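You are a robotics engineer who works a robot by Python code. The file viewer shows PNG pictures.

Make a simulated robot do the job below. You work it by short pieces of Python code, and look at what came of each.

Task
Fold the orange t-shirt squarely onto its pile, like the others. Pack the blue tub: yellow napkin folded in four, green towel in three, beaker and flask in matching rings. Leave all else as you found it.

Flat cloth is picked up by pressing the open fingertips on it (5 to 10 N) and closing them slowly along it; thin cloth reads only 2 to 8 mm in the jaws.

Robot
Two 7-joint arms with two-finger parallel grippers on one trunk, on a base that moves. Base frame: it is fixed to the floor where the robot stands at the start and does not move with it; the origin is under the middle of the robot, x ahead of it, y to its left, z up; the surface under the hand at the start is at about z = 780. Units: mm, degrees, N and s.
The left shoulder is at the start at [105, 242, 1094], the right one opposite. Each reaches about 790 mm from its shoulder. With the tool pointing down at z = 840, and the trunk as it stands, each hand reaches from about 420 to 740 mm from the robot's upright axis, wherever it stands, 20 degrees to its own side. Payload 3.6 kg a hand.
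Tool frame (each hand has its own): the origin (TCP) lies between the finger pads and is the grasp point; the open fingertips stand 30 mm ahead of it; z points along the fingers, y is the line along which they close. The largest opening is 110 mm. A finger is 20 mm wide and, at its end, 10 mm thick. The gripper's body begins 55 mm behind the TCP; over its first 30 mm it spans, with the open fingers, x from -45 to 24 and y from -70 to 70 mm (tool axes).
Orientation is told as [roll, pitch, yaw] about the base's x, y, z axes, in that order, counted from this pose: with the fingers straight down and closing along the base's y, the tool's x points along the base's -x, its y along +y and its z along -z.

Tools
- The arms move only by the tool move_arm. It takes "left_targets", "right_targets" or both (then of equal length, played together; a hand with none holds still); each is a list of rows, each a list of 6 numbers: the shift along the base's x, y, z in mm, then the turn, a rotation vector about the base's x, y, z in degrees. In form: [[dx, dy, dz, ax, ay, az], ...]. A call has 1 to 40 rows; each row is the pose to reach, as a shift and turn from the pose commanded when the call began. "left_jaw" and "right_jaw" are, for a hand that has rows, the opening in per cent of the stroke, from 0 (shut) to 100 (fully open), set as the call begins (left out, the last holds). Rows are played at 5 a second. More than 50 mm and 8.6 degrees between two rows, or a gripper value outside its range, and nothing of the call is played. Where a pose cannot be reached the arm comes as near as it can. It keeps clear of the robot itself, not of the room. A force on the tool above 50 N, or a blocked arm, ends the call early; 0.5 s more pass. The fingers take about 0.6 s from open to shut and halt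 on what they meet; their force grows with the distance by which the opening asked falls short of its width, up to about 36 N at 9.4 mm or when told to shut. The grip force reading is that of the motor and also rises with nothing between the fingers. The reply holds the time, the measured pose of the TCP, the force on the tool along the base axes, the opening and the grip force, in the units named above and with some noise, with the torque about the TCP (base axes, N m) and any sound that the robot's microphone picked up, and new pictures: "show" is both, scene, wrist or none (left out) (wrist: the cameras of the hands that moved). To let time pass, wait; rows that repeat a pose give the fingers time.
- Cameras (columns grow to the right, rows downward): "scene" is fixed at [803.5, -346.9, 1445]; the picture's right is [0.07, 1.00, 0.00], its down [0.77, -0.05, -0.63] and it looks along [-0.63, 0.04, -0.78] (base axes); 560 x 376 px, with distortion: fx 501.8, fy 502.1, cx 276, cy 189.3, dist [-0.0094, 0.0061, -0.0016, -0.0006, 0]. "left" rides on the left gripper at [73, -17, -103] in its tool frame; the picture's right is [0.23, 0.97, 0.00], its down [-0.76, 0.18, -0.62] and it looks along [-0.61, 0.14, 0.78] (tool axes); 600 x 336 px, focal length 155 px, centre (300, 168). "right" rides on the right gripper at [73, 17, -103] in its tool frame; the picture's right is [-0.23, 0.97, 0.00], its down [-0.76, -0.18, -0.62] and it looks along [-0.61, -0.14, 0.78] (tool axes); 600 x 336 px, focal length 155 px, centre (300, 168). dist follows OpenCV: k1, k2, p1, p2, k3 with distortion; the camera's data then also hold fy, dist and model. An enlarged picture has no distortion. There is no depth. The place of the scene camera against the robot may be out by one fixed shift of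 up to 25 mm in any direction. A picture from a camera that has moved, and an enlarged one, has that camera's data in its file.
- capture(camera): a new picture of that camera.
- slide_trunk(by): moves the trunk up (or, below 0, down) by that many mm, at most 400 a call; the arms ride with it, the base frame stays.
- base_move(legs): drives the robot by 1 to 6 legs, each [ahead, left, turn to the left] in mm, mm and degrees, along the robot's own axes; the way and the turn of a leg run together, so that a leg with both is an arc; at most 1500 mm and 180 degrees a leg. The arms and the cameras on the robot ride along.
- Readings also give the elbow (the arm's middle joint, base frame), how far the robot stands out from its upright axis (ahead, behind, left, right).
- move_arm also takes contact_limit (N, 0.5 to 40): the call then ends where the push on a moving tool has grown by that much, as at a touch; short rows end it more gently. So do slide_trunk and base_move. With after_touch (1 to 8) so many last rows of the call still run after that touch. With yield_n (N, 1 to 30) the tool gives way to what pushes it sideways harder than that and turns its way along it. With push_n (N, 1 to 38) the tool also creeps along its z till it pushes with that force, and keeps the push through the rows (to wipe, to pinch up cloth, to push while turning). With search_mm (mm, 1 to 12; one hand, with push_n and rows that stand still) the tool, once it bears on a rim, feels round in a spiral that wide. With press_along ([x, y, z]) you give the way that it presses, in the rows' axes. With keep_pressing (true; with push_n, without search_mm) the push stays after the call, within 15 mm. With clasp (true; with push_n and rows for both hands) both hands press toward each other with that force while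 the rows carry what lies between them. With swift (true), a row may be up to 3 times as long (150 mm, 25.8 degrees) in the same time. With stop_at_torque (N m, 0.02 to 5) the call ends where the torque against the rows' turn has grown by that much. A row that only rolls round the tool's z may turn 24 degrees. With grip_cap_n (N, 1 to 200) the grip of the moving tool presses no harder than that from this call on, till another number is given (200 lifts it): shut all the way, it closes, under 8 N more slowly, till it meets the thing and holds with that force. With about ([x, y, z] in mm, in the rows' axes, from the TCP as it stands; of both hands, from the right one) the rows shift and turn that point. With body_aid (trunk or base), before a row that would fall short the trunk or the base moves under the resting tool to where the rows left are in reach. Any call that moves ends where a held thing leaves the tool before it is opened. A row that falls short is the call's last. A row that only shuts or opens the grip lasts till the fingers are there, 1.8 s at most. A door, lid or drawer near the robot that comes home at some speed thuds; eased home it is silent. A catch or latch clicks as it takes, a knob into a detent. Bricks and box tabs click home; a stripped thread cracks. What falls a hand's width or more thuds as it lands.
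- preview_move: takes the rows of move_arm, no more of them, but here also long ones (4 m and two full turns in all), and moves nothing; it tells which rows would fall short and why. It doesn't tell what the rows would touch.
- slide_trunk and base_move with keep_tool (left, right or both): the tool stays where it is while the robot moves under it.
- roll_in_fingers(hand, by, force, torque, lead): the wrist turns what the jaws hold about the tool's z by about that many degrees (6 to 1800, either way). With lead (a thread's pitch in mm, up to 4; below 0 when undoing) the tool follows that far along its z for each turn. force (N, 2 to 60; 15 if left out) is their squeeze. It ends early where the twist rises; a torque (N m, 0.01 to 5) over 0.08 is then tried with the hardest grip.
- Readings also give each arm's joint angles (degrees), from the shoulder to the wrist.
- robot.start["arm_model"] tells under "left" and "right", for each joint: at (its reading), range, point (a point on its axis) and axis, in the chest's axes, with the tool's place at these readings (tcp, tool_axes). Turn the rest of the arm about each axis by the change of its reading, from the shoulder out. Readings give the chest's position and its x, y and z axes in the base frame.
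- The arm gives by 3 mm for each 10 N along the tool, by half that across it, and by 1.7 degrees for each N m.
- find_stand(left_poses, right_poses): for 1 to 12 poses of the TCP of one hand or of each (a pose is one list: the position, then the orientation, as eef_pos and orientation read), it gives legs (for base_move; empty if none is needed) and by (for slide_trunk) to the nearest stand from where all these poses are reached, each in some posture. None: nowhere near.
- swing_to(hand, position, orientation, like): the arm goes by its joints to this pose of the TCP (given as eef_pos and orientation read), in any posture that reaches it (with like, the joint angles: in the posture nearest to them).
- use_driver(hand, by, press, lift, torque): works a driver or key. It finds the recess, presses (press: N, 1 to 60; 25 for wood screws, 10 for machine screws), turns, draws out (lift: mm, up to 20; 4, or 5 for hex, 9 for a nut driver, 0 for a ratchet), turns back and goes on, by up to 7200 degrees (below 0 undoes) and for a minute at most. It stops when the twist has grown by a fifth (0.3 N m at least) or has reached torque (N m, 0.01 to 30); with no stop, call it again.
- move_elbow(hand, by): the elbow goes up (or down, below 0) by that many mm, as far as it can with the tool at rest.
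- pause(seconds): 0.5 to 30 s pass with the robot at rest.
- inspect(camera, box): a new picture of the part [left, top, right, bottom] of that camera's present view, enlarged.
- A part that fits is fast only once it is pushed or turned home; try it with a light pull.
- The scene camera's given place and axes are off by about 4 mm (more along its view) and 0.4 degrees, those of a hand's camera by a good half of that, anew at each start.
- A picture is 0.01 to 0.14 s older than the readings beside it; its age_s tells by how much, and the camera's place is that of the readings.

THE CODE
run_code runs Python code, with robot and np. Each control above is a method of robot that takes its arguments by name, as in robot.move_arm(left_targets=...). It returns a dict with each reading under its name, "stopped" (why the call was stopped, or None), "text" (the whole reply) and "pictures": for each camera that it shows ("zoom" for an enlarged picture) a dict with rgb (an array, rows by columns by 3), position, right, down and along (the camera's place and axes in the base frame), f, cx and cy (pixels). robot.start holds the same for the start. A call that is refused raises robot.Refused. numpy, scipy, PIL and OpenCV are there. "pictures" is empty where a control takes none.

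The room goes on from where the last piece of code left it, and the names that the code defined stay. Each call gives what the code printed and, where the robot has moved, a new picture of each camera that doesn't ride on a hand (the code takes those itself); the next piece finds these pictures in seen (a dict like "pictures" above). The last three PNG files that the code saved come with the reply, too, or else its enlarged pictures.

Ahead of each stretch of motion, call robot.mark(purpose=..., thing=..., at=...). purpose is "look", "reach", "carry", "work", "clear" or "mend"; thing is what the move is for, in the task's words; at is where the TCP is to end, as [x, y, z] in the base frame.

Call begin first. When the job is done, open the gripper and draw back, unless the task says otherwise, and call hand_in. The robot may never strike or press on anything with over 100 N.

Request:
begin()

```text
The code runs in /workdir/runs/start0.
time: 0.0
left_eef_pos: [344.8, -46.0, 930.5]
left_orientation: [0.4, -0.1, 0.0]
left_ft_force: [0.0, 0.0, 0.0]
left_ft_torque: [0.0, 0.0, 0.0]
left_width: 110.0
left_finger_force: 0.1
left_joint angles: [116.8, 3.4, -95.3, 114.1, 129.9, -97.4, 138.9]
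left_elbow: [410.8, 231.1, 1162.0]
right_eef_pos: [398.5, -431.9, 1025.1]
right_orientation: [-0.2, -0.5, 0.3]
right_ft_force: [0.0, 0.0, 0.0]
right_ft_torque: [0.0, 0.0, 0.0]
right_width: 110.0
right_finger_force: 0.0
right_joint angles: [156.1, 85.1, -121.4, 116.0, 153.4, -135.6, 82.0]
right_elbow: [149.0, -549.9, 1126.0]
trunk travel left (down, up): [-212.0, 551.0]
robot x, y, heading: [-1.3, 2.7, 0.1]
stands out: [480.0, 270.0, 300.0, 620.0]
chest position: [86.2, -0.3, 1098.5]
chest axes: [[0.9712, 0.0, -0.2382], [0.0, 1.0, 0.0002], [0.2382, -0.0002, 0.9712]]
at 0 s; pictures: scene
```

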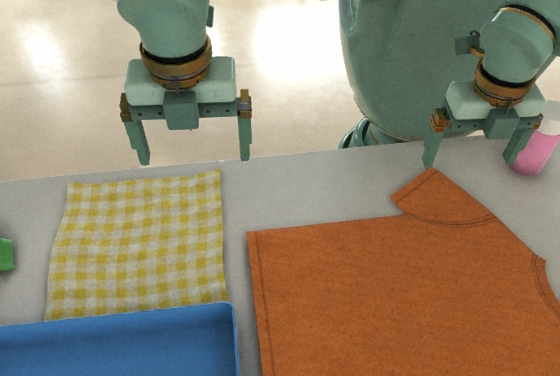

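```python
from PIL import Image
import cv2, json
print(robot.start.keys())
print(robot.start['text'] if 'text' in robot.start else '')
print(robot.start['arm_model'])
def save(p,name,scale=2):
    im=Image.fromarray(p['rgb'])
    im=im.resize((im.width*scale,im.height*scale),Image.LANCZOS)
    im.save(name)
P={}
for c in ['scene','left','right']:
    r=robot.capture(camera=c)
    p=r['pictures'][c]
    P[c]=p
    print({k:v for k,v in p.items() if k!='rgb'})
    save(p,c+'.png')
```

```text
dict_keys(['stopped', 'text', 'time', 'left_eef_pos', 'left_orientation', 'left_ft_force', 'left_ft_torque', 'left_width', 'left_finger_force', 'left_joint angles', 'left_elbow', 'right_eef_pos', 'right_orientation', 'right_ft_force', 'right_ft_torque', 'right_width', 'right_finger_force', 'right_joint angles', 'right_elbow', 'trunk travel left (down, up)', 'robot x, y, heading', 'stands out', 'chest position', 'chest axes', 'pictures', 'arm_model'])
time: 0.0
left_eef_pos: [344.8, -46.0, 930.5]
left_orientation: [0.4, -0.1, 0.0]
left_ft_force: [0.0, 0.0, 0.0]
left_ft_torque: [0.0, 0.0, 0.0]
left_width: 110.0
left_finger_force: 0.1
left_joint angles: [116.8, 3.4, -95.3, 114.1, 129.9, -97.4, 138.9]
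left_elbow: [410.8, 231.1, 1162.0]
right_eef_pos: [398.5, -431.9, 1025.1]
right_orientation: [-0.2, -0.5, 0.3]
right_ft_force: [0.0, 0.0, 0.0]
right_ft_torque: [0.0, 0.0, 0.0]
right_width: 110.0
right_finger_force: 0.0
right_joint angles: [156.1, 85.1, -121.4, 116.0, 153.4, -135.6, 82.0]
right_elbow: [149.0, -549.9, 1126.0]
trunk travel left (down, up): [-212.0, 551.0]
robot x, y, heading: [-1.3, 2.7, 0.1]
stands out: [480.0, 270.0, 300.0, 620.0]
chest position: [86.2, -0.3, 1098.5]
chest axes: [[0.9712, 0.0, -0.2382], [0.0, 1.0, 0.0002], [0.2382, -0.0002, 0.9712]]
{'left': {'at': [116.76, 3.41, -95.25, 114.08, 129.86, -97.41, 138.89], 'range': [[-66.0, 170.0], [-23.0, 147.0], [-147.0, 147.0], [2.0, 144.0], [-164.0, 164.0], [-164.0, 164.0], [-172.0, 172.0]], 'point': [[19.4, 173.9, 0.1], [19.4, 242.0, 0.1], [102.8, 247.5, 42.2], [300.1, 231.6, 138.9], [299.4, 135.4, 128.7], [245.0, -47.0, 82.9], [258.2, -46.7, 29.5]], 'axis': [[-0.0001, -1.0, 0.0002], [-0.4508, 0.0002, 0.8926], [-0.891, -0.0596, -0.45], [0.444, 0.0912, -0.8914], [0.2777, 0.9318, 0.2337], [-0.6738, 0.6489, 0.3534], [-0.2401, -0.0071, 0.9707]], 'slides': [False, False, False, False, False, False, False], 'tcp': [290.6, -45.7, -101.5], 'tool_axes': [[-0.9708, 0.0002, -0.2401], [-0.0015, 1.0, 0.007], [0.2401, 0.0071, -0.9707]]}, 'right': {'at': [156.15, 85.06, -121.36, 116.01, 153.44, -135.56, 82.05], 'range': [[-66.0, 170.0], [-23.0, 147.0], [-147.0, 147.0], [2.0, 144.0], [-164.0, 164.0], [-164.0, 164.0], [-172.0, 172.0]], 'point': [[19.3, -173.4, 0.2], [19.3, -241.5, 0.2], [22.6, -334.7, 7.6], [54.1, -550.1, 41.4], [132.0, -528.9, 94.6], [273.3, -430.4, 187.8], [286.8, -430.6, 134.5]], 'axis': [[-0.0001, -1.0, 0.0002], [0.9148, -0.0001, -0.4039], [0.0348, -0.9963, 0.0791], [-0.5717, 0.0451, 0.8192], [0.7215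, 0.5031, 0.4758], [0.9549, -0.1175, -0.2726], [0.2467, -0.0041, -0.9691]], 'slides': [False, False, False, False, False, False, False], 'tcp': [320.1, -431.2, 3.7], 'tool_axes': [[-0.9691, -0.0051, -0.2466], [-0.0039, 1.0, -0.0052], [0.2467, -0.0041, -0.9691]]}}
{'position': array([ 803.5, -346.9, 1445. ]), 'right': array([0.0673, 0.9977, 0.    ]), 'down': array([ 0.7734, -0.0521, -0.6317]), 'along': array([-0.6303,  0.0425, -0.7752]), 'f': 501.8, 'cx': 276.0, 'cy': 189.3, 'fy': 502.1, 'dist': array([-0.0094,  0.0061, -0.0016, -0.0006,  0.    ]), 'model': 'radial', 'age_s': 0.043}
{'position': array([ 270.9,  -63.2, 1032.8]), 'right': array([-0.2269,  0.9739,  0.0075]), 'down': array([0.7617, 0.1726, 0.6246]), 'along': array([ 0.607 ,  0.1474, -0.7809]), 'f': 154.9, 'cx': 300.0, 'cy': 168.0, 'age_s': 0.046}
{'position': array([ 323.2, -415.2, 1127.6]), 'right': array([ 0.2223,  0.975 , -0.0017]), 'down': array([ 0.7581, -0.1717,  0.6292]), 'along': array([ 0.6132, -0.1411, -0.7773]), 'f': 154.9, 'cx': 300.0, 'cy': 168.0, 'age_s': 0.04}
at 0 s; pictures: scene.png, left.png, right.png
```

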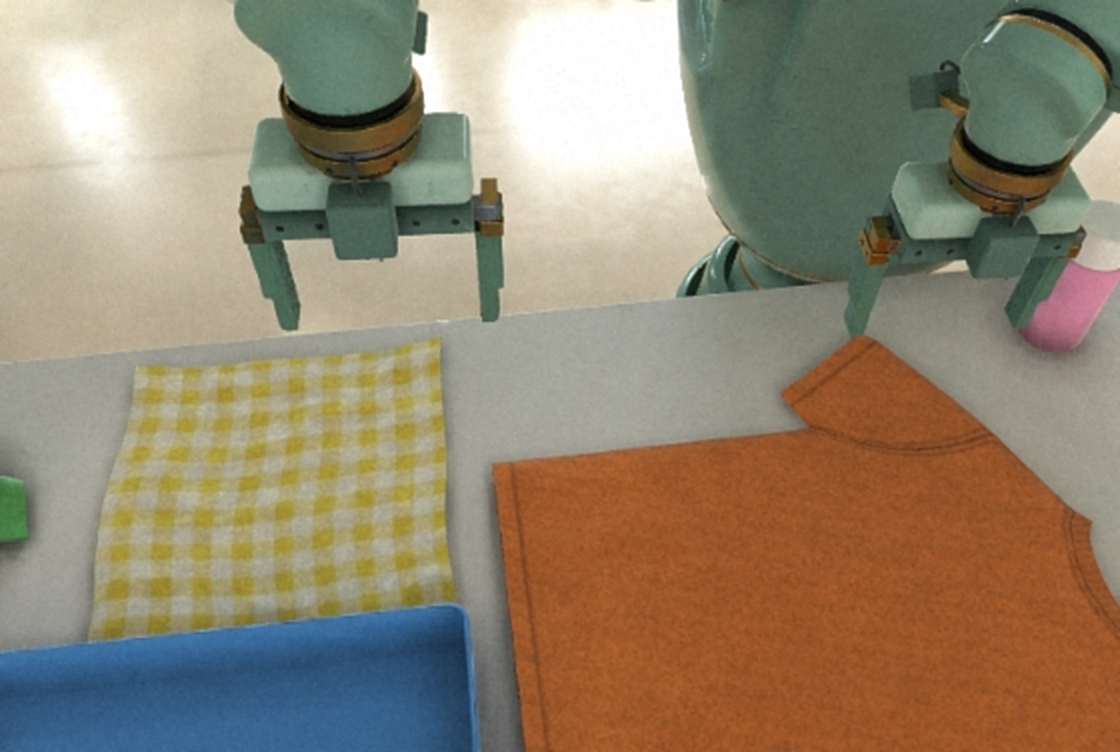

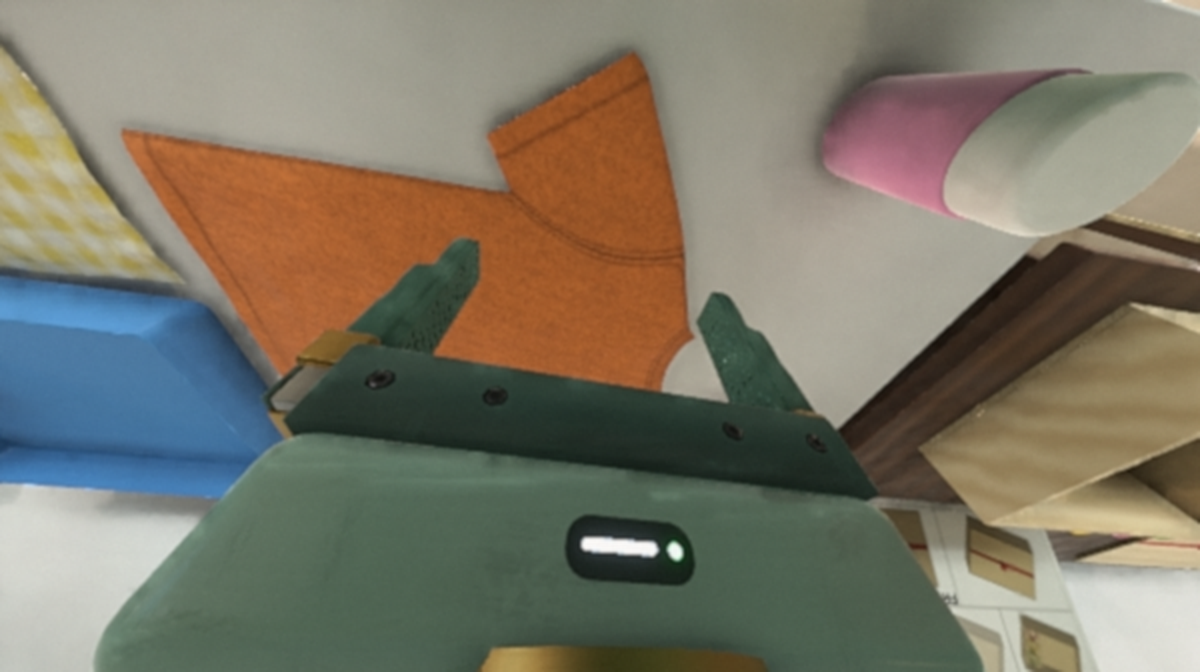

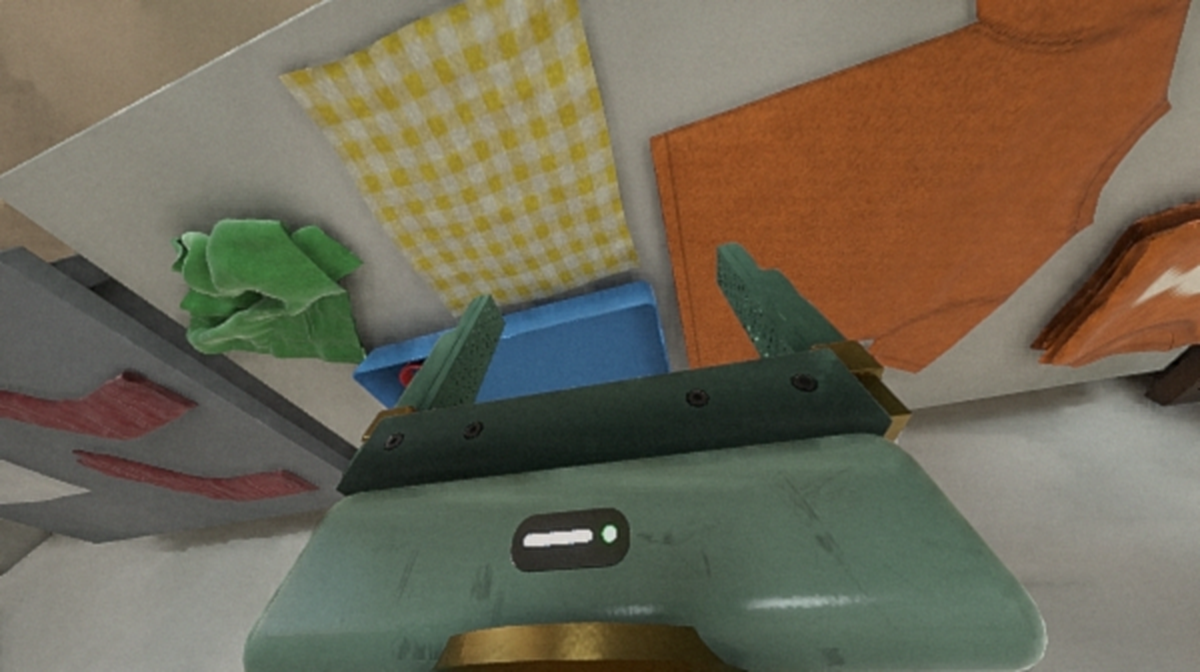

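```python
from scipy.spatial.transform import Rotation as Rot
def proj(p,X):
    X=np.asarray(X,float)
    d=X-p['position']
    z=d@p['along']; x=(d@p['right'])/z; y=(d@p['down'])/z
    if p.get('dist') is not None:
        k1,k2,p1,p2,k3=p['dist']; r2=x*x+y*y
        f=1+k1*r2+k2*r2*r2+k3*r2**3
        x,y=x*f+2*p1*x*y+p2*(r2+2*x*x), y*f+p1*(r2+2*y*y)+2*p2*x*y
    return np.stack([p['cx']+p['f']*x,p['cy']+p.get('fy',p['f'])*y],-1),z
def ray(p,u,v):
    x=(u-p['cx'])/p['f']; y=(v-p['cy'])/p.get('fy',p['f'])
    if p.get('dist') is not None:
        q=cv2.undistortPoints(np.array([[[u,v]]],float),np.array([[p['f'],0,p['cx']],[0,p.get('fy',p['f']),p['cy']],[0,0,1]]),np.array(p['dist'],float))[0,0]
        x,y=q
    d=p['along']+x*p['right']+y*p['down']
    return d/np.linalg.norm(d)
def onz(p,u,v,z=780):
    d=ray(p,u,v); t=(z-p['position'][2])/d[2]
    return p['position']+t*d
def tri(obs):
    A=np.zeros((3,3));b=np.zeros(3)
    for p,u,v in obs:
        d=ray(p,u,v);M=np.eye(3)-np.outer(d,d);A+=M;b+=M@p['position']
    X=np.linalg.solve(A,b)
    return X,[np.round(proj(p,X)[0]-[u,v],1) for p,u,v in obs]
def ortho(p,xr=(150,950),yr=(-1100,500),z=780,s=0.8,grid=100,name=None):
    # picture: up = +x, left = +y
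    xs=np.arange(xr[1],xr[0],-1/s); ys=np.arange(yr[1],yr[0],-1/s)
    XX,YY=np.meshgrid(xs,ys,indexing='ij')
    uv,d=proj(p,np.stack([XX,YY,np.full_like(XX,z)],-1))
    uv[d<=0]=-100
    im=cv2.remap(p['rgb'],uv[...,0].astype('f4'),uv[...,1].astype('f4'),cv2.INTER_CUBIC)
    im=np.ascontiguousarray(im)
    if grid:
        ov=im.copy()
        for x in range(int(np.ceil(xr[0]/grid)*grid),int(xr[1])+1,grid):
            r=int(round((xr[1]-x)*s)); cv2.line(ov,(0,r),(im.shape[1],r),(0,255,255),1)
        for y in range(int(np.ceil(yr[0]/grid)*grid),int(yr[1])+1,grid):
            c=int(round((yr[1]-y)*s)); cv2.line(ov,(c,0),(c,im.shape[0]),(0,255,255),1)
        im=cv2.addWeighted(ov,0.35,im,0.65,0)
        for x in range(int(np.ceil(xr[0]/grid)*grid),int(xr[1])+1,grid):
            r=int(round((xr[1]-x)*s)); cv2.putText(im,str(x),(2,r-2),0,0.4,(255,0,255),1)
        for y in range(int(np.ceil(yr[0]/grid)*grid),int(yr[1])+1,grid):
            c=int(round((yr[1]-y)*s)); cv2.putText(im,str(y),(c+2,12),0,0.4,(255,0,255),1)
    if name: Image.fromarray(im).save(name)
    return im
for c in P: ortho(P[c],name='o_'+c+'.png')
```

```text
at 0 s; pictures: o_scene.png, o_left.png, o_right.png
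```

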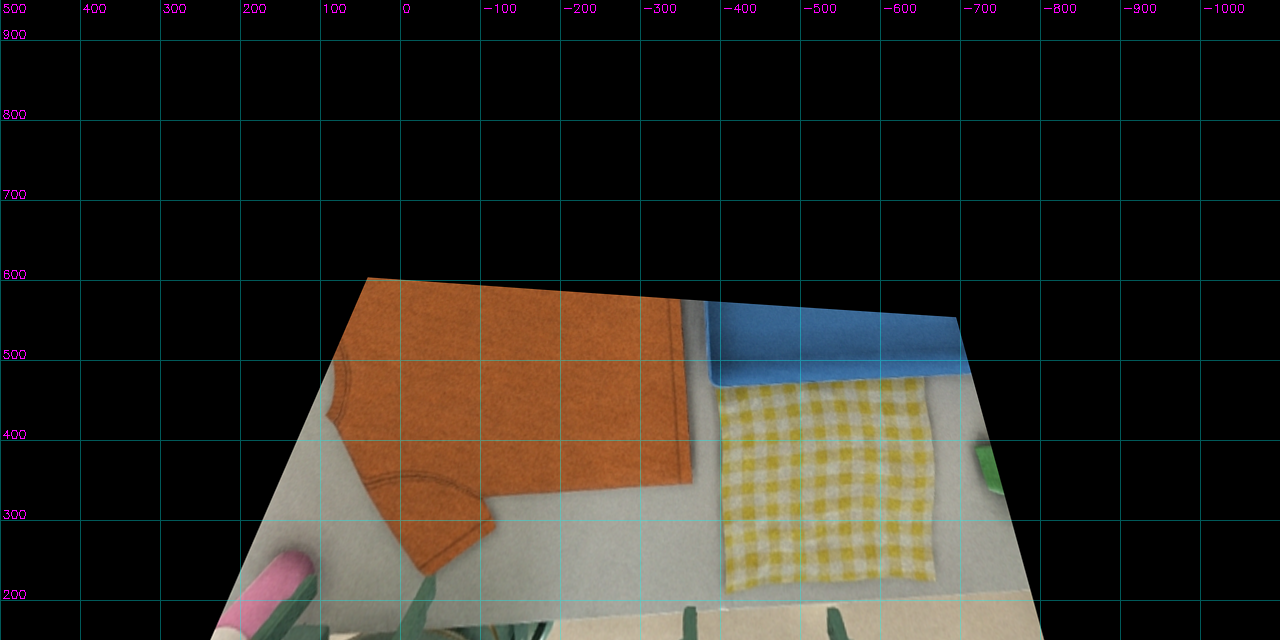

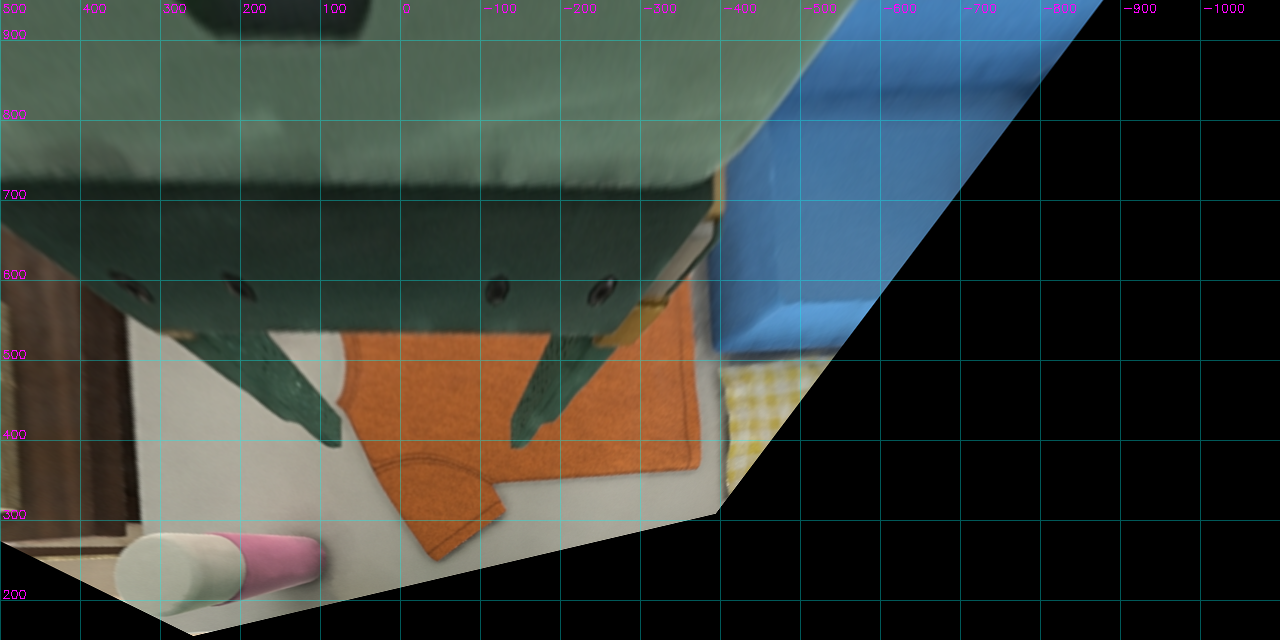

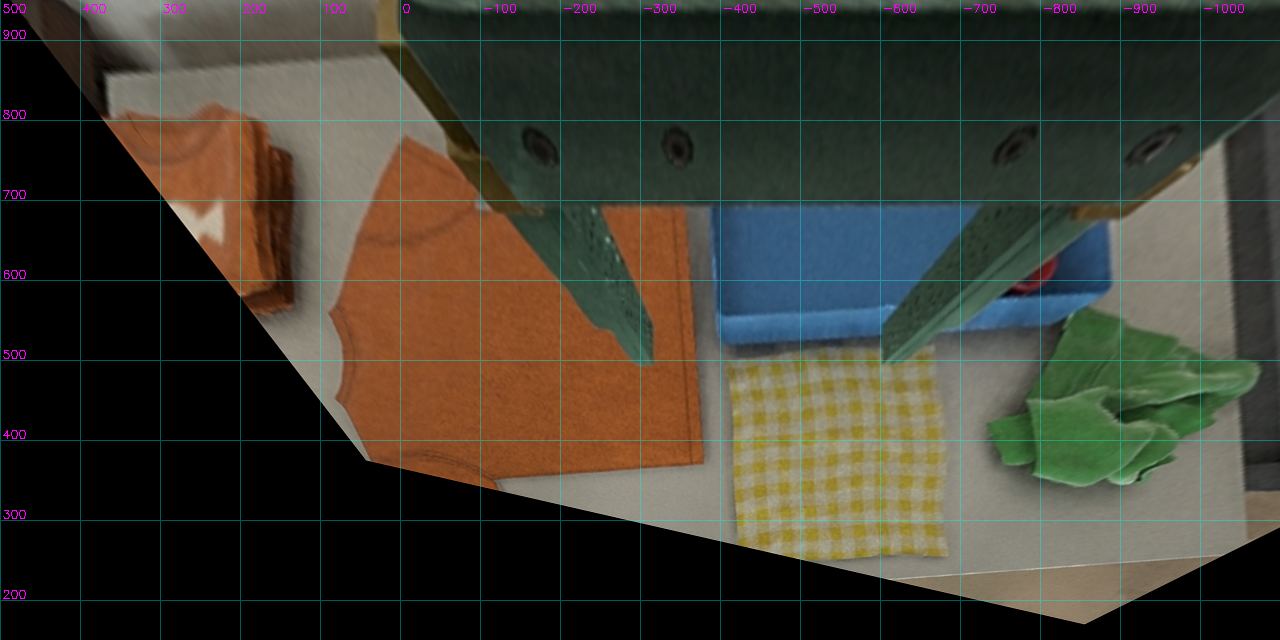

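```python
def insp(cam,box,name):
    r=robot.inspect(camera=cam,box=box)
    p=r['pictures']['zoom']
    Image.fromarray(p['rgb']).save(name)
    return p
z1=insp('right',[490,80,600,210],'a.png')
z2=insp('left',[400,180,600,336],'b.png')
z3=insp('right',[60,90,260,250],'c.png')
print(z1['rgb'].shape,{k:v for k,v in z1.items() if k!='rgb'})
```

```text
(336, 600, 3) {'position': array([ 323.2, -415.2, 1127.6]), 'right': array([ 0.2223,  0.975 , -0.0017]), 'down': array([ 0.7581, -0.1717,  0.6292]), 'along': array([ 0.6132, -0.1411, -0.7773]), 'f': 400.5, 'cx': -175.4, 'cy': 227.4, 'age_s': 0.04}
at 0 s; pictures: a.png, b.png, c.png
```

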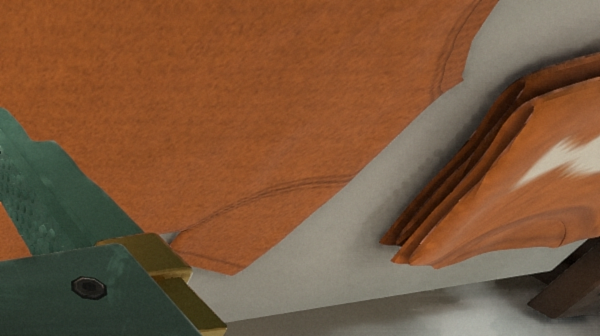

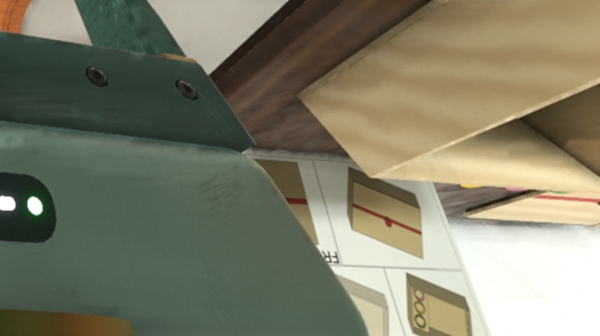

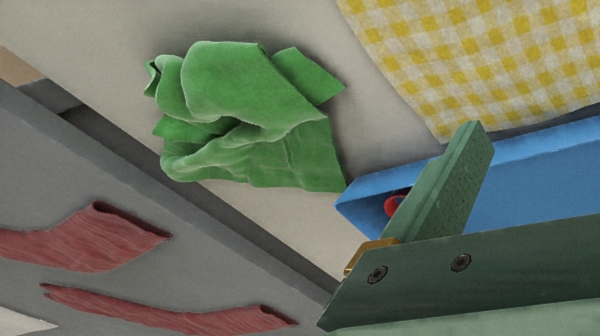

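```python
import time
def hires(cam,k=4,box=None):
    r=robot.capture(camera=cam); p=r['pictures'][cam]
    H,W=p['rgb'].shape[:2]
    x0,y0,x1,y1=box if box else (0,0,W,H)
    big=cv2.resize(p['rgb'],(W*k,H*k),interpolation=cv2.INTER_CUBIC)
    q=dict(p); q.pop('dist',None)
    q['f']=p['f']*k; q['fy']=q['f']; q['cx']=(p['cx']+CO)*k-CO; q['cy']=(p['cy']+CO)*k-CO
    tw,th=W/k,H/k
    nx=int(np.ceil((x1-x0)/tw-1e-6)); ny=int(np.ceil((y1-y0)/th-1e-6))
    for j in range(ny):
        for i in range(nx):
            l=min(x0+i*tw,W-tw); t=min(y0+j*th,H-th)
            z=robot.inspect(camera=cam,box=[l,t,l+tw,t+th])['pictures']['zoom']
            s=q['f']/z['f']
            M=np.array([[s,0,q['cx']-s*z['cx']],[0,s,q['cy']-s*z['cy']]])
            w=cv2.warpAffine(z['rgb'],M,(W*k,H*k),flags=cv2.INTER_LINEAR,borderMode=cv2.BORDER_REPLICATE)
            m=cv2.warpAffine(np.full(z['rgb'].shape[:2],255,np.uint8),M,(W*k,H*k),flags=cv2.INTER_NEAREST)
            big[m>0]=w[m>0]
    q['rgb']=big
    return q
CO=0.0
t=time.time()
HR=hires('right',4,(0,0,600,252))
print(time.time()-t)
HL=hires('left',4,(0,0,600,252))
ortho(HR,xr=(150,900),yr=(-1100,-350),s=1.4,name='a.png')
ortho(HR,xr=(300,900),yr=(-400,400),s=1.4,name='b.png')
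Image.fromarray(HL['rgb'][::-1,::-1]).resize((1600,896)).save('c.png')
print(robot.capture(camera='scene')['text'])
```

```text
3.413503408432007
taken
at 0 s; pictures: a.png, b.png, c.png
```

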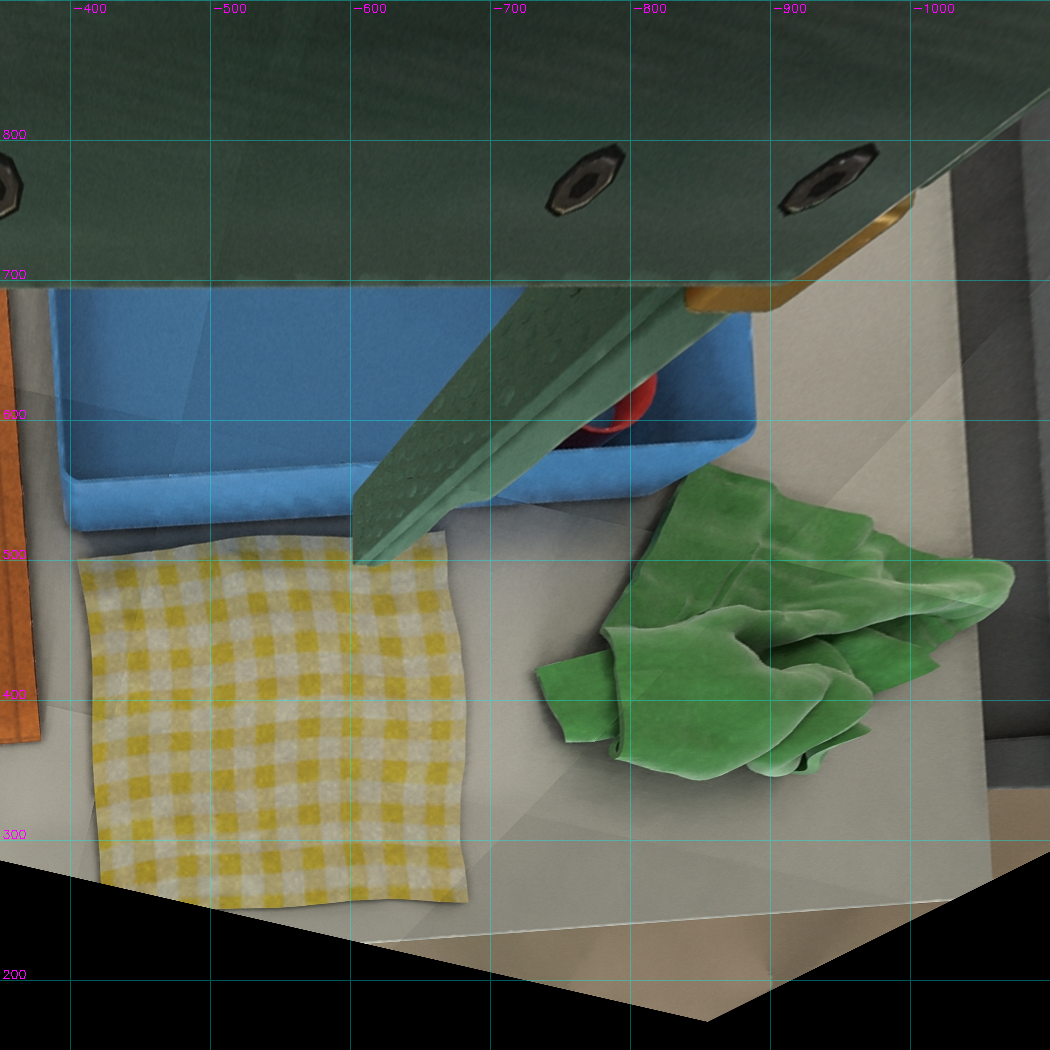

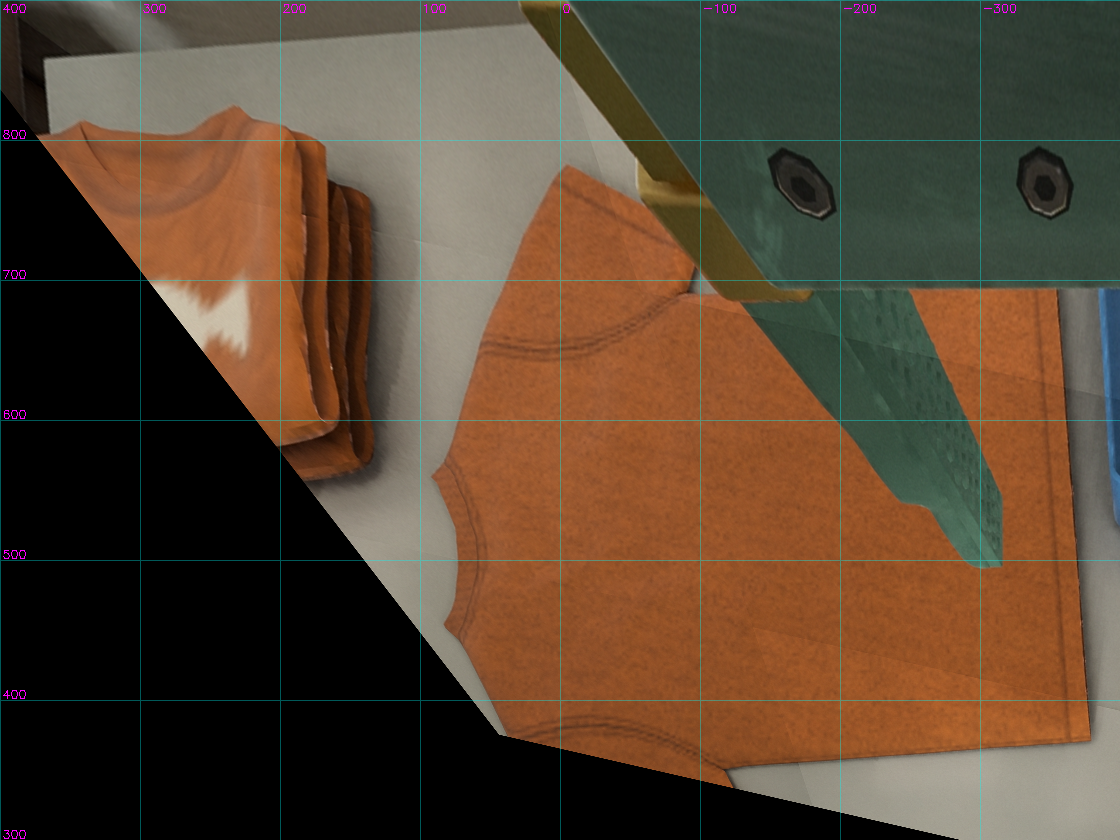

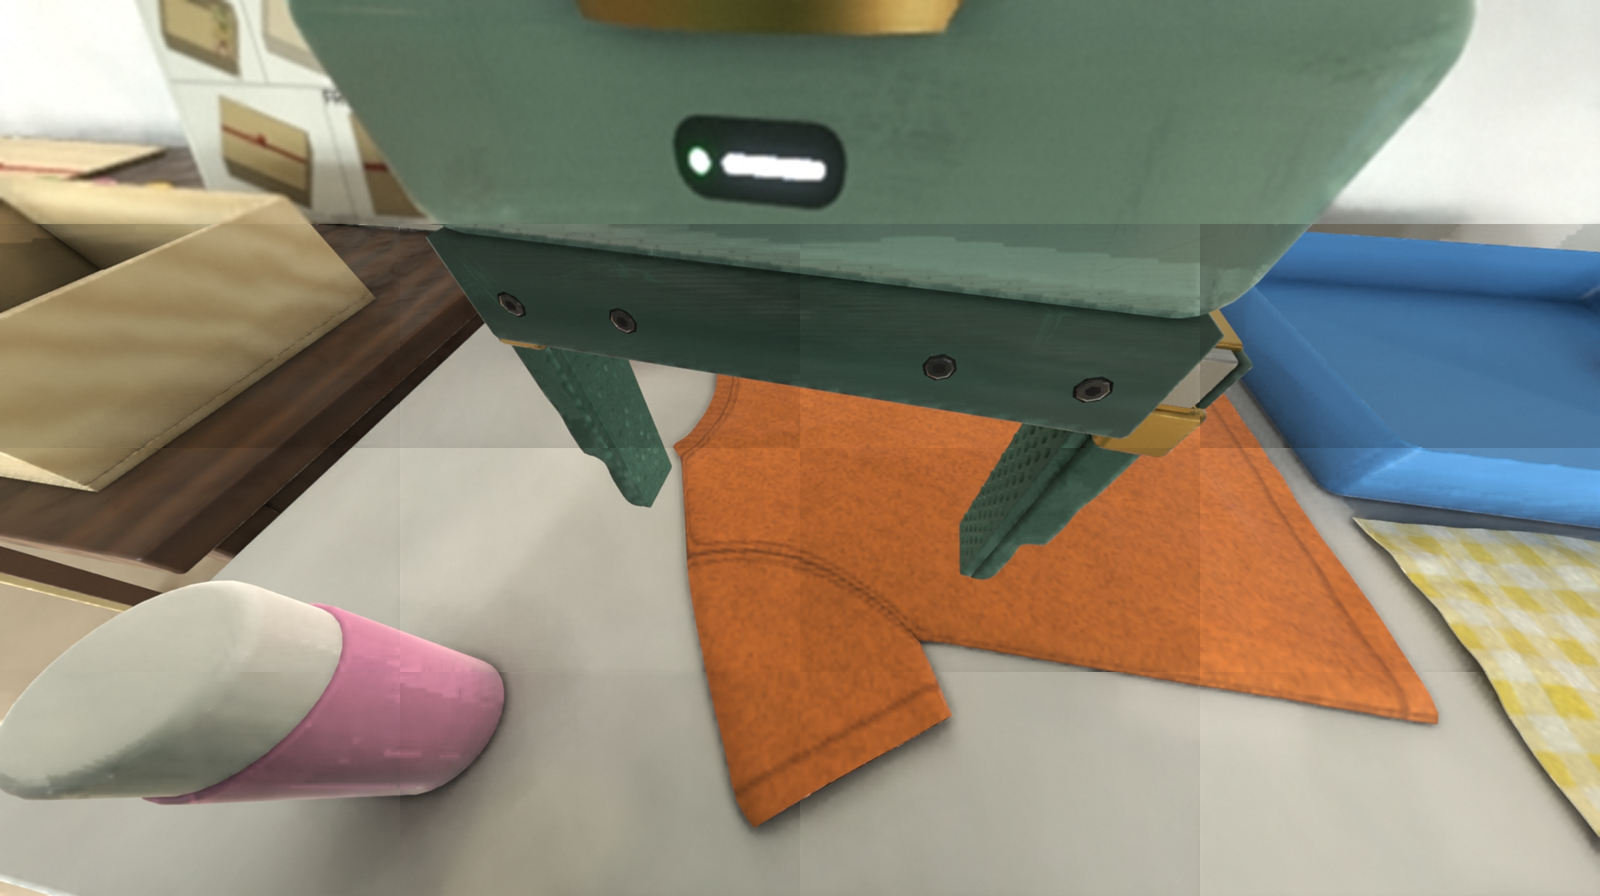

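```python
R0=np.diag([-1.,1.,-1.])
def Rrpy(o): return Rot.from_euler('xyz',o,degrees=True).as_matrix()@R0
def rpy(R): return Rot.from_matrix(R@R0).as_euler('xyz',degrees=True)
S=dict(robot.start)
def upd(r):
    global S
    for k,v in r.items():
        if k not in('pictures',): S[k]=v
    return r
def pose(h): return np.array(S[h+'_eef_pos'],float),Rrpy(S[h+'_orientation'])
def brief(r=None):
    print('t',S['time'],'stopped:',S.get('stopped'),'base',S['robot x, y, heading'],'trunk',S['trunk travel left (down, up)'])
    for h in('left','right'):
        print(' ',h,S[h+'_eef_pos'],S[h+'_orientation'],'F',S[h+'_ft_force'],'w',S[h+'_width'],'gf',S[h+'_finger_force'],'elb',S[h+'_elbow'],'q',np.round(S[h+'_joint angles']).astype(int).tolist())
    if r is not None:
        for l in r['text'].split('\n'):
            if not l.startswith(('left_','right_','time','trunk travel','robot x','stands out','chest')): print('  >',l)
def asR(o):
    o=np.asarray(o,float)
    return o if o.shape==(3,3) else Rrpy(o)
def interp(p0,Ra,p1,Rb,t):
    rv=Rot.from_matrix(Rb@Ra.T).as_rotvec()
    return p0+(p1-p0)*t, Rot.from_rotvec(rv*t).as_matrix()@Ra
def plan(wps,step=40,astep=7.5,start=None):
    # wps: {hand:[(pos,ori),...]} equal lengths -> {hand:[(p,R),...]}
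    hs=list(wps); out={h:[] for h in hs}
    cur={h:(start[h] if start and h in start else pose(h)) for h in hs}
    for i in range(len(wps[hs[0]])):
        n=1; nxt={}
        st=step[i] if isinstance(step,(list,tuple)) else step
        for h in hs:
            p,o=wps[h][i]; p=np.array(p,float); R=cur[h][1] if o is None else asR(o); nxt[h]=(p,R)
            ang=np.degrees(Rot.from_matrix(R@cur[h][1].T).magnitude())
            n=max(n,int(np.ceil(np.linalg.norm(p-cur[h][0])/st-1e-6)),int(np.ceil(ang/astep-1e-6)))
        for h in hs:
            out[h]+= [interp(*cur[h],*nxt[h],(k+1)/n) for k in range(n)]
        cur=nxt
    return out
def torows(h,seq,base=None):
    p0,Ra=base if base is not None else pose(h)
    return [np.r_[p-p0,np.degrees(Rot.from_matrix(R@Ra.T).as_rotvec())].round(2).tolist() for p,R in seq]
CMD={}
def play(seqs,jaw=None,usecmd=False,quiet=False,**kw):
    n=len(next(iter(seqs.values()))); r=None
    base={h:(CMD[h] if usecmd and h in CMD else pose(h)) for h in seqs}
    nch=int(np.ceil(n/40)); sz=int(np.ceil(n/nch))
    for a in range(0,n,sz):
        args=dict(kw)
        for h in seqs:
            args[h+'_targets']=torows(h,seqs[h][a:a+sz],base[h])
            if jaw and h in jaw and a==0: args[h+'_jaw']=jaw[h]
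        r=upd(robot.move_arm(**args))
        for h in seqs:
            base[h]=seqs[h][min(a+sz,n)-1]; CMD[h]=base[h]
        if r['stopped']:
            for h in seqs: CMD[h]=pose(h)
            break
    if not quiet: brief(r)
    return r
def go(wps,step=40,astep=7.5,jaw=None,usecmd=False,**kw):
    st={h:CMD[h] for h in wps if h in CMD} if usecmd else None
    return play(plan(wps,step,astep,st),jaw,usecmd,**kw)
def prev(wps,step=150,astep=25):
    seqs=plan(wps,step,astep)
    r=robot.preview_move(**{h+'_targets':torows(h,seqs[h]) for h in seqs})
    print(r['text']); return r
w={'left':[([470,130,1110],[0,0,0])],'right':[([470,-680,1130],[0,0,0])]}
prev(w)
```

```text
right hand would fall short: row 2 (row 2: the arm is stretched; short by 11.0 mm and 0.0 degrees; no clear posture reaches the last pose from here; it does with the base 100.0 mm ahead and 0.0 to the left; it does with the tool turned by [-30.0, 0.0, 0.0] degrees about the base axes; with body_aid the robot looks for a place from which the rows are in reach)
at 0 s; pictures: scene
```

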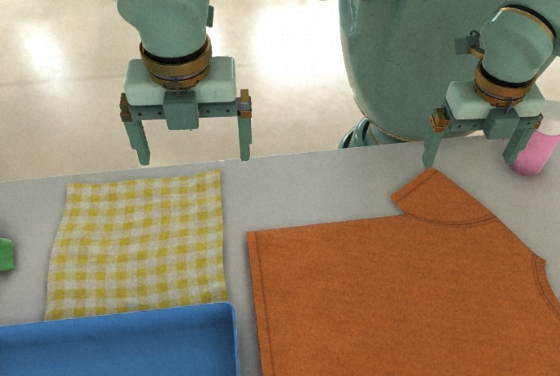

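```python
w={'left':[([480,130,1100],[0,0,0])],'right':[([470,-640,1110],[-10,0,0])]}
r=prev(w)
if 'short' not in r['text']:
    robot.mark(purpose='look',thing='pile, tub and vessels',at=[480,130,1100])
    go(w)
    HR=hires('right',4,(0,0,600,252)); HL=hires('left',4,(0,0,600,252))
    Image.fromarray(HL['rgb'][::-1,::-1]).resize((1600,896),Image.LANCZOS).save('a.png')
    Image.fromarray(HR['rgb'][::-1,::-1]).resize((1600,896),Image.LANCZOS).save('b.png')
```

```text
every row is in reach
t 2.0 stopped: None base [-1.3, 2.7, 0.1] trunk [-212.0, 551.0]
  left [479.8, 130.0, 1100.3] [0.1, 0.1, 0.0] F [-0.4, -0.4, 0.0] w 110.0 gf 0.0 elb [350.1, 381.9, 1229.9] q [133, 32, -92, 98, 160, -124, 111]
  right [469.3, -640.1, 1110.1] [-9.6, 0.0, 0.2] F [-0.3, -0.3, -0.5] w 110.0 gf 0.1 elb [219.0, -520.0, 1179.9] q [145, 68, -109, 57, 140, -145, 41]
  > left joints allow a turn about the tool's z of: [300.0, -80.0]
  > right joints allow a turn about the tool's z of: [140.0, -220.0]
at 2 s; pictures: scene, a.png, b.png
```

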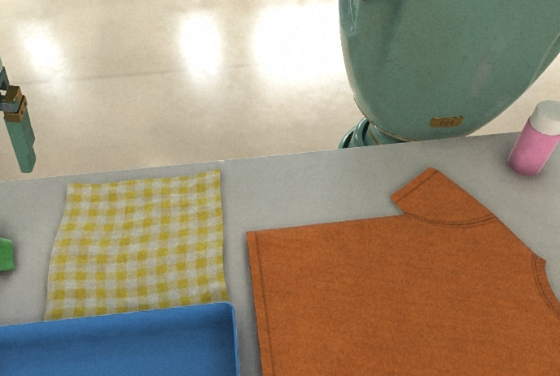

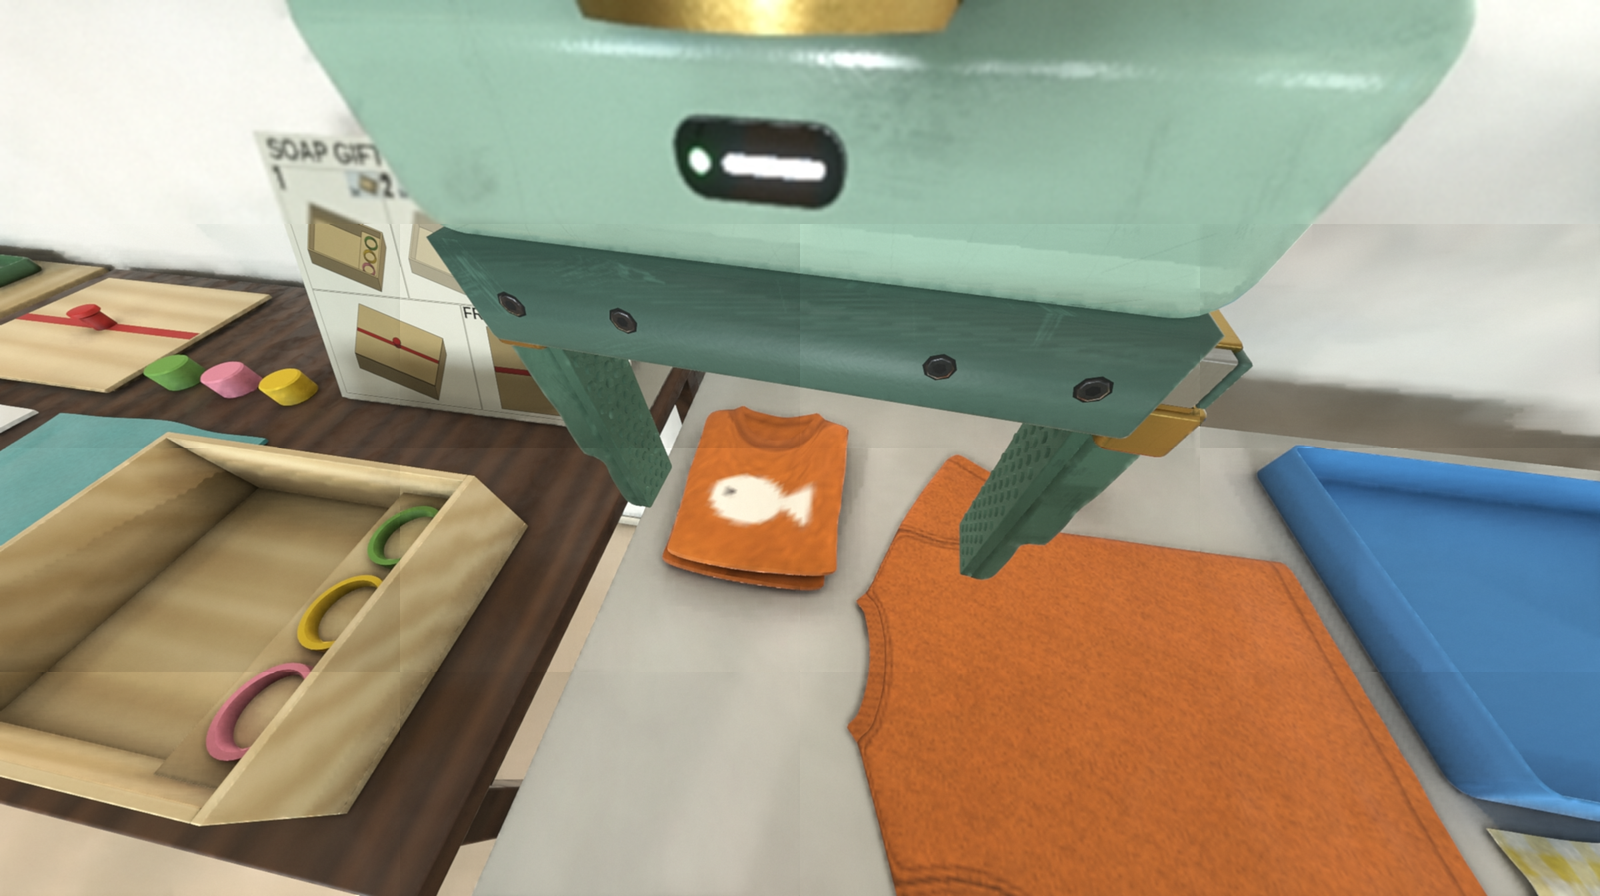

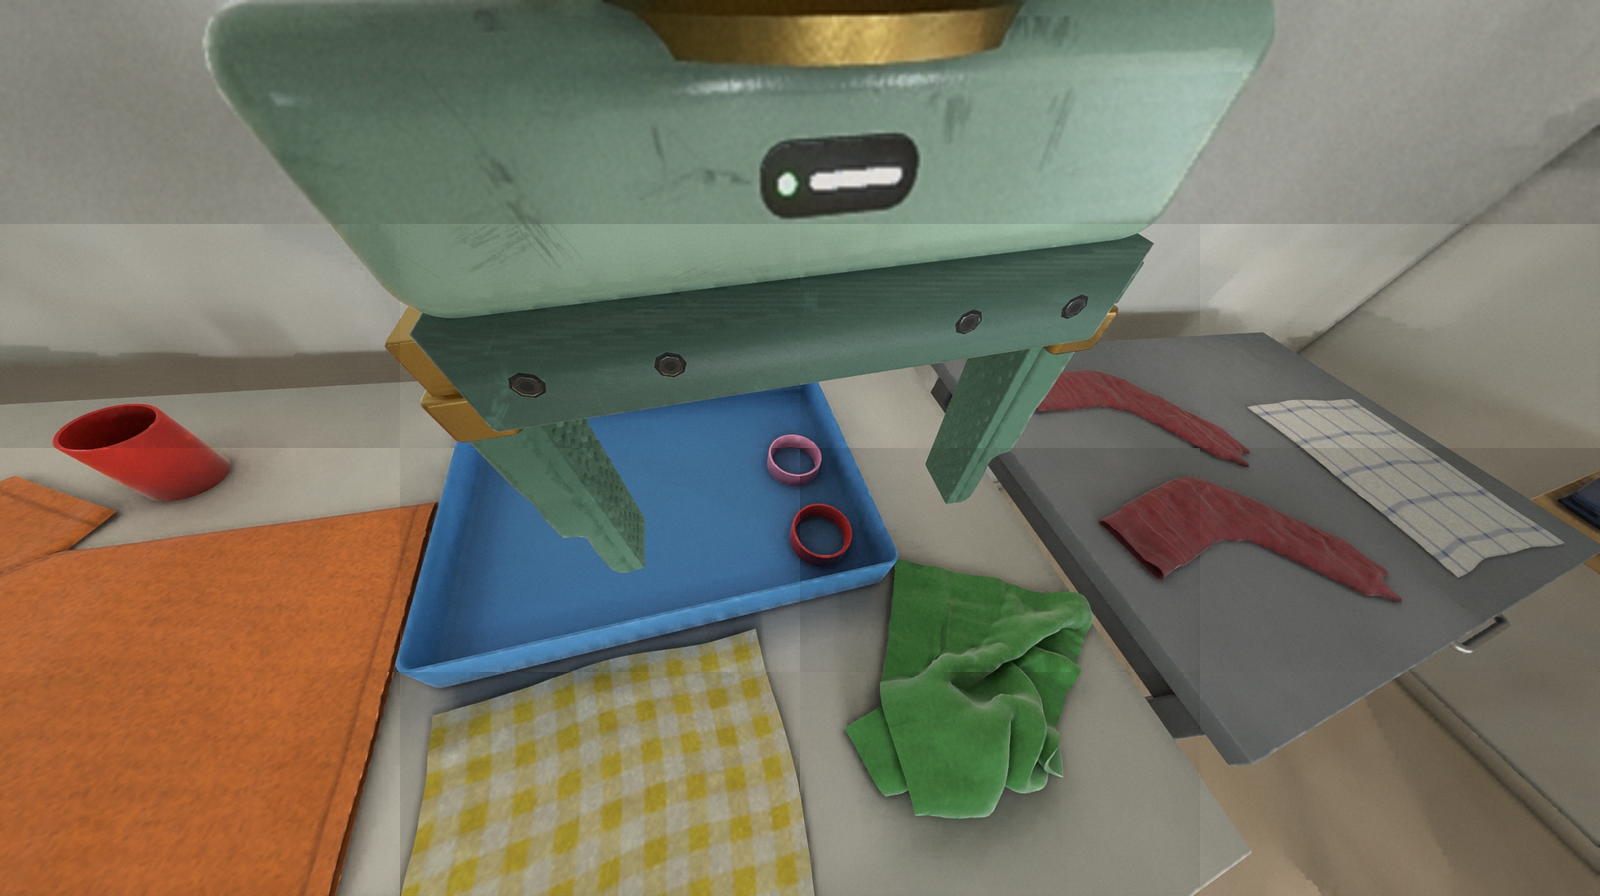

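```python
HR1,HL1=HR,HL
ortho(HL,xr=(330,900),yr=(-450,380),s=1.6,name='a.png')
ortho(HR,xr=(250,900),yr=(-1080,-50),s=1.4,name='b.png')
zp=insp('left',[265,105,365,190],'c.png')
Image.fromarray(zp['rgb'][::-1,::-1]).resize((1200,672),Image.LANCZOS).save('c.png')
```

```text
at 2 s; pictures: a.png, b.png, c.png
```

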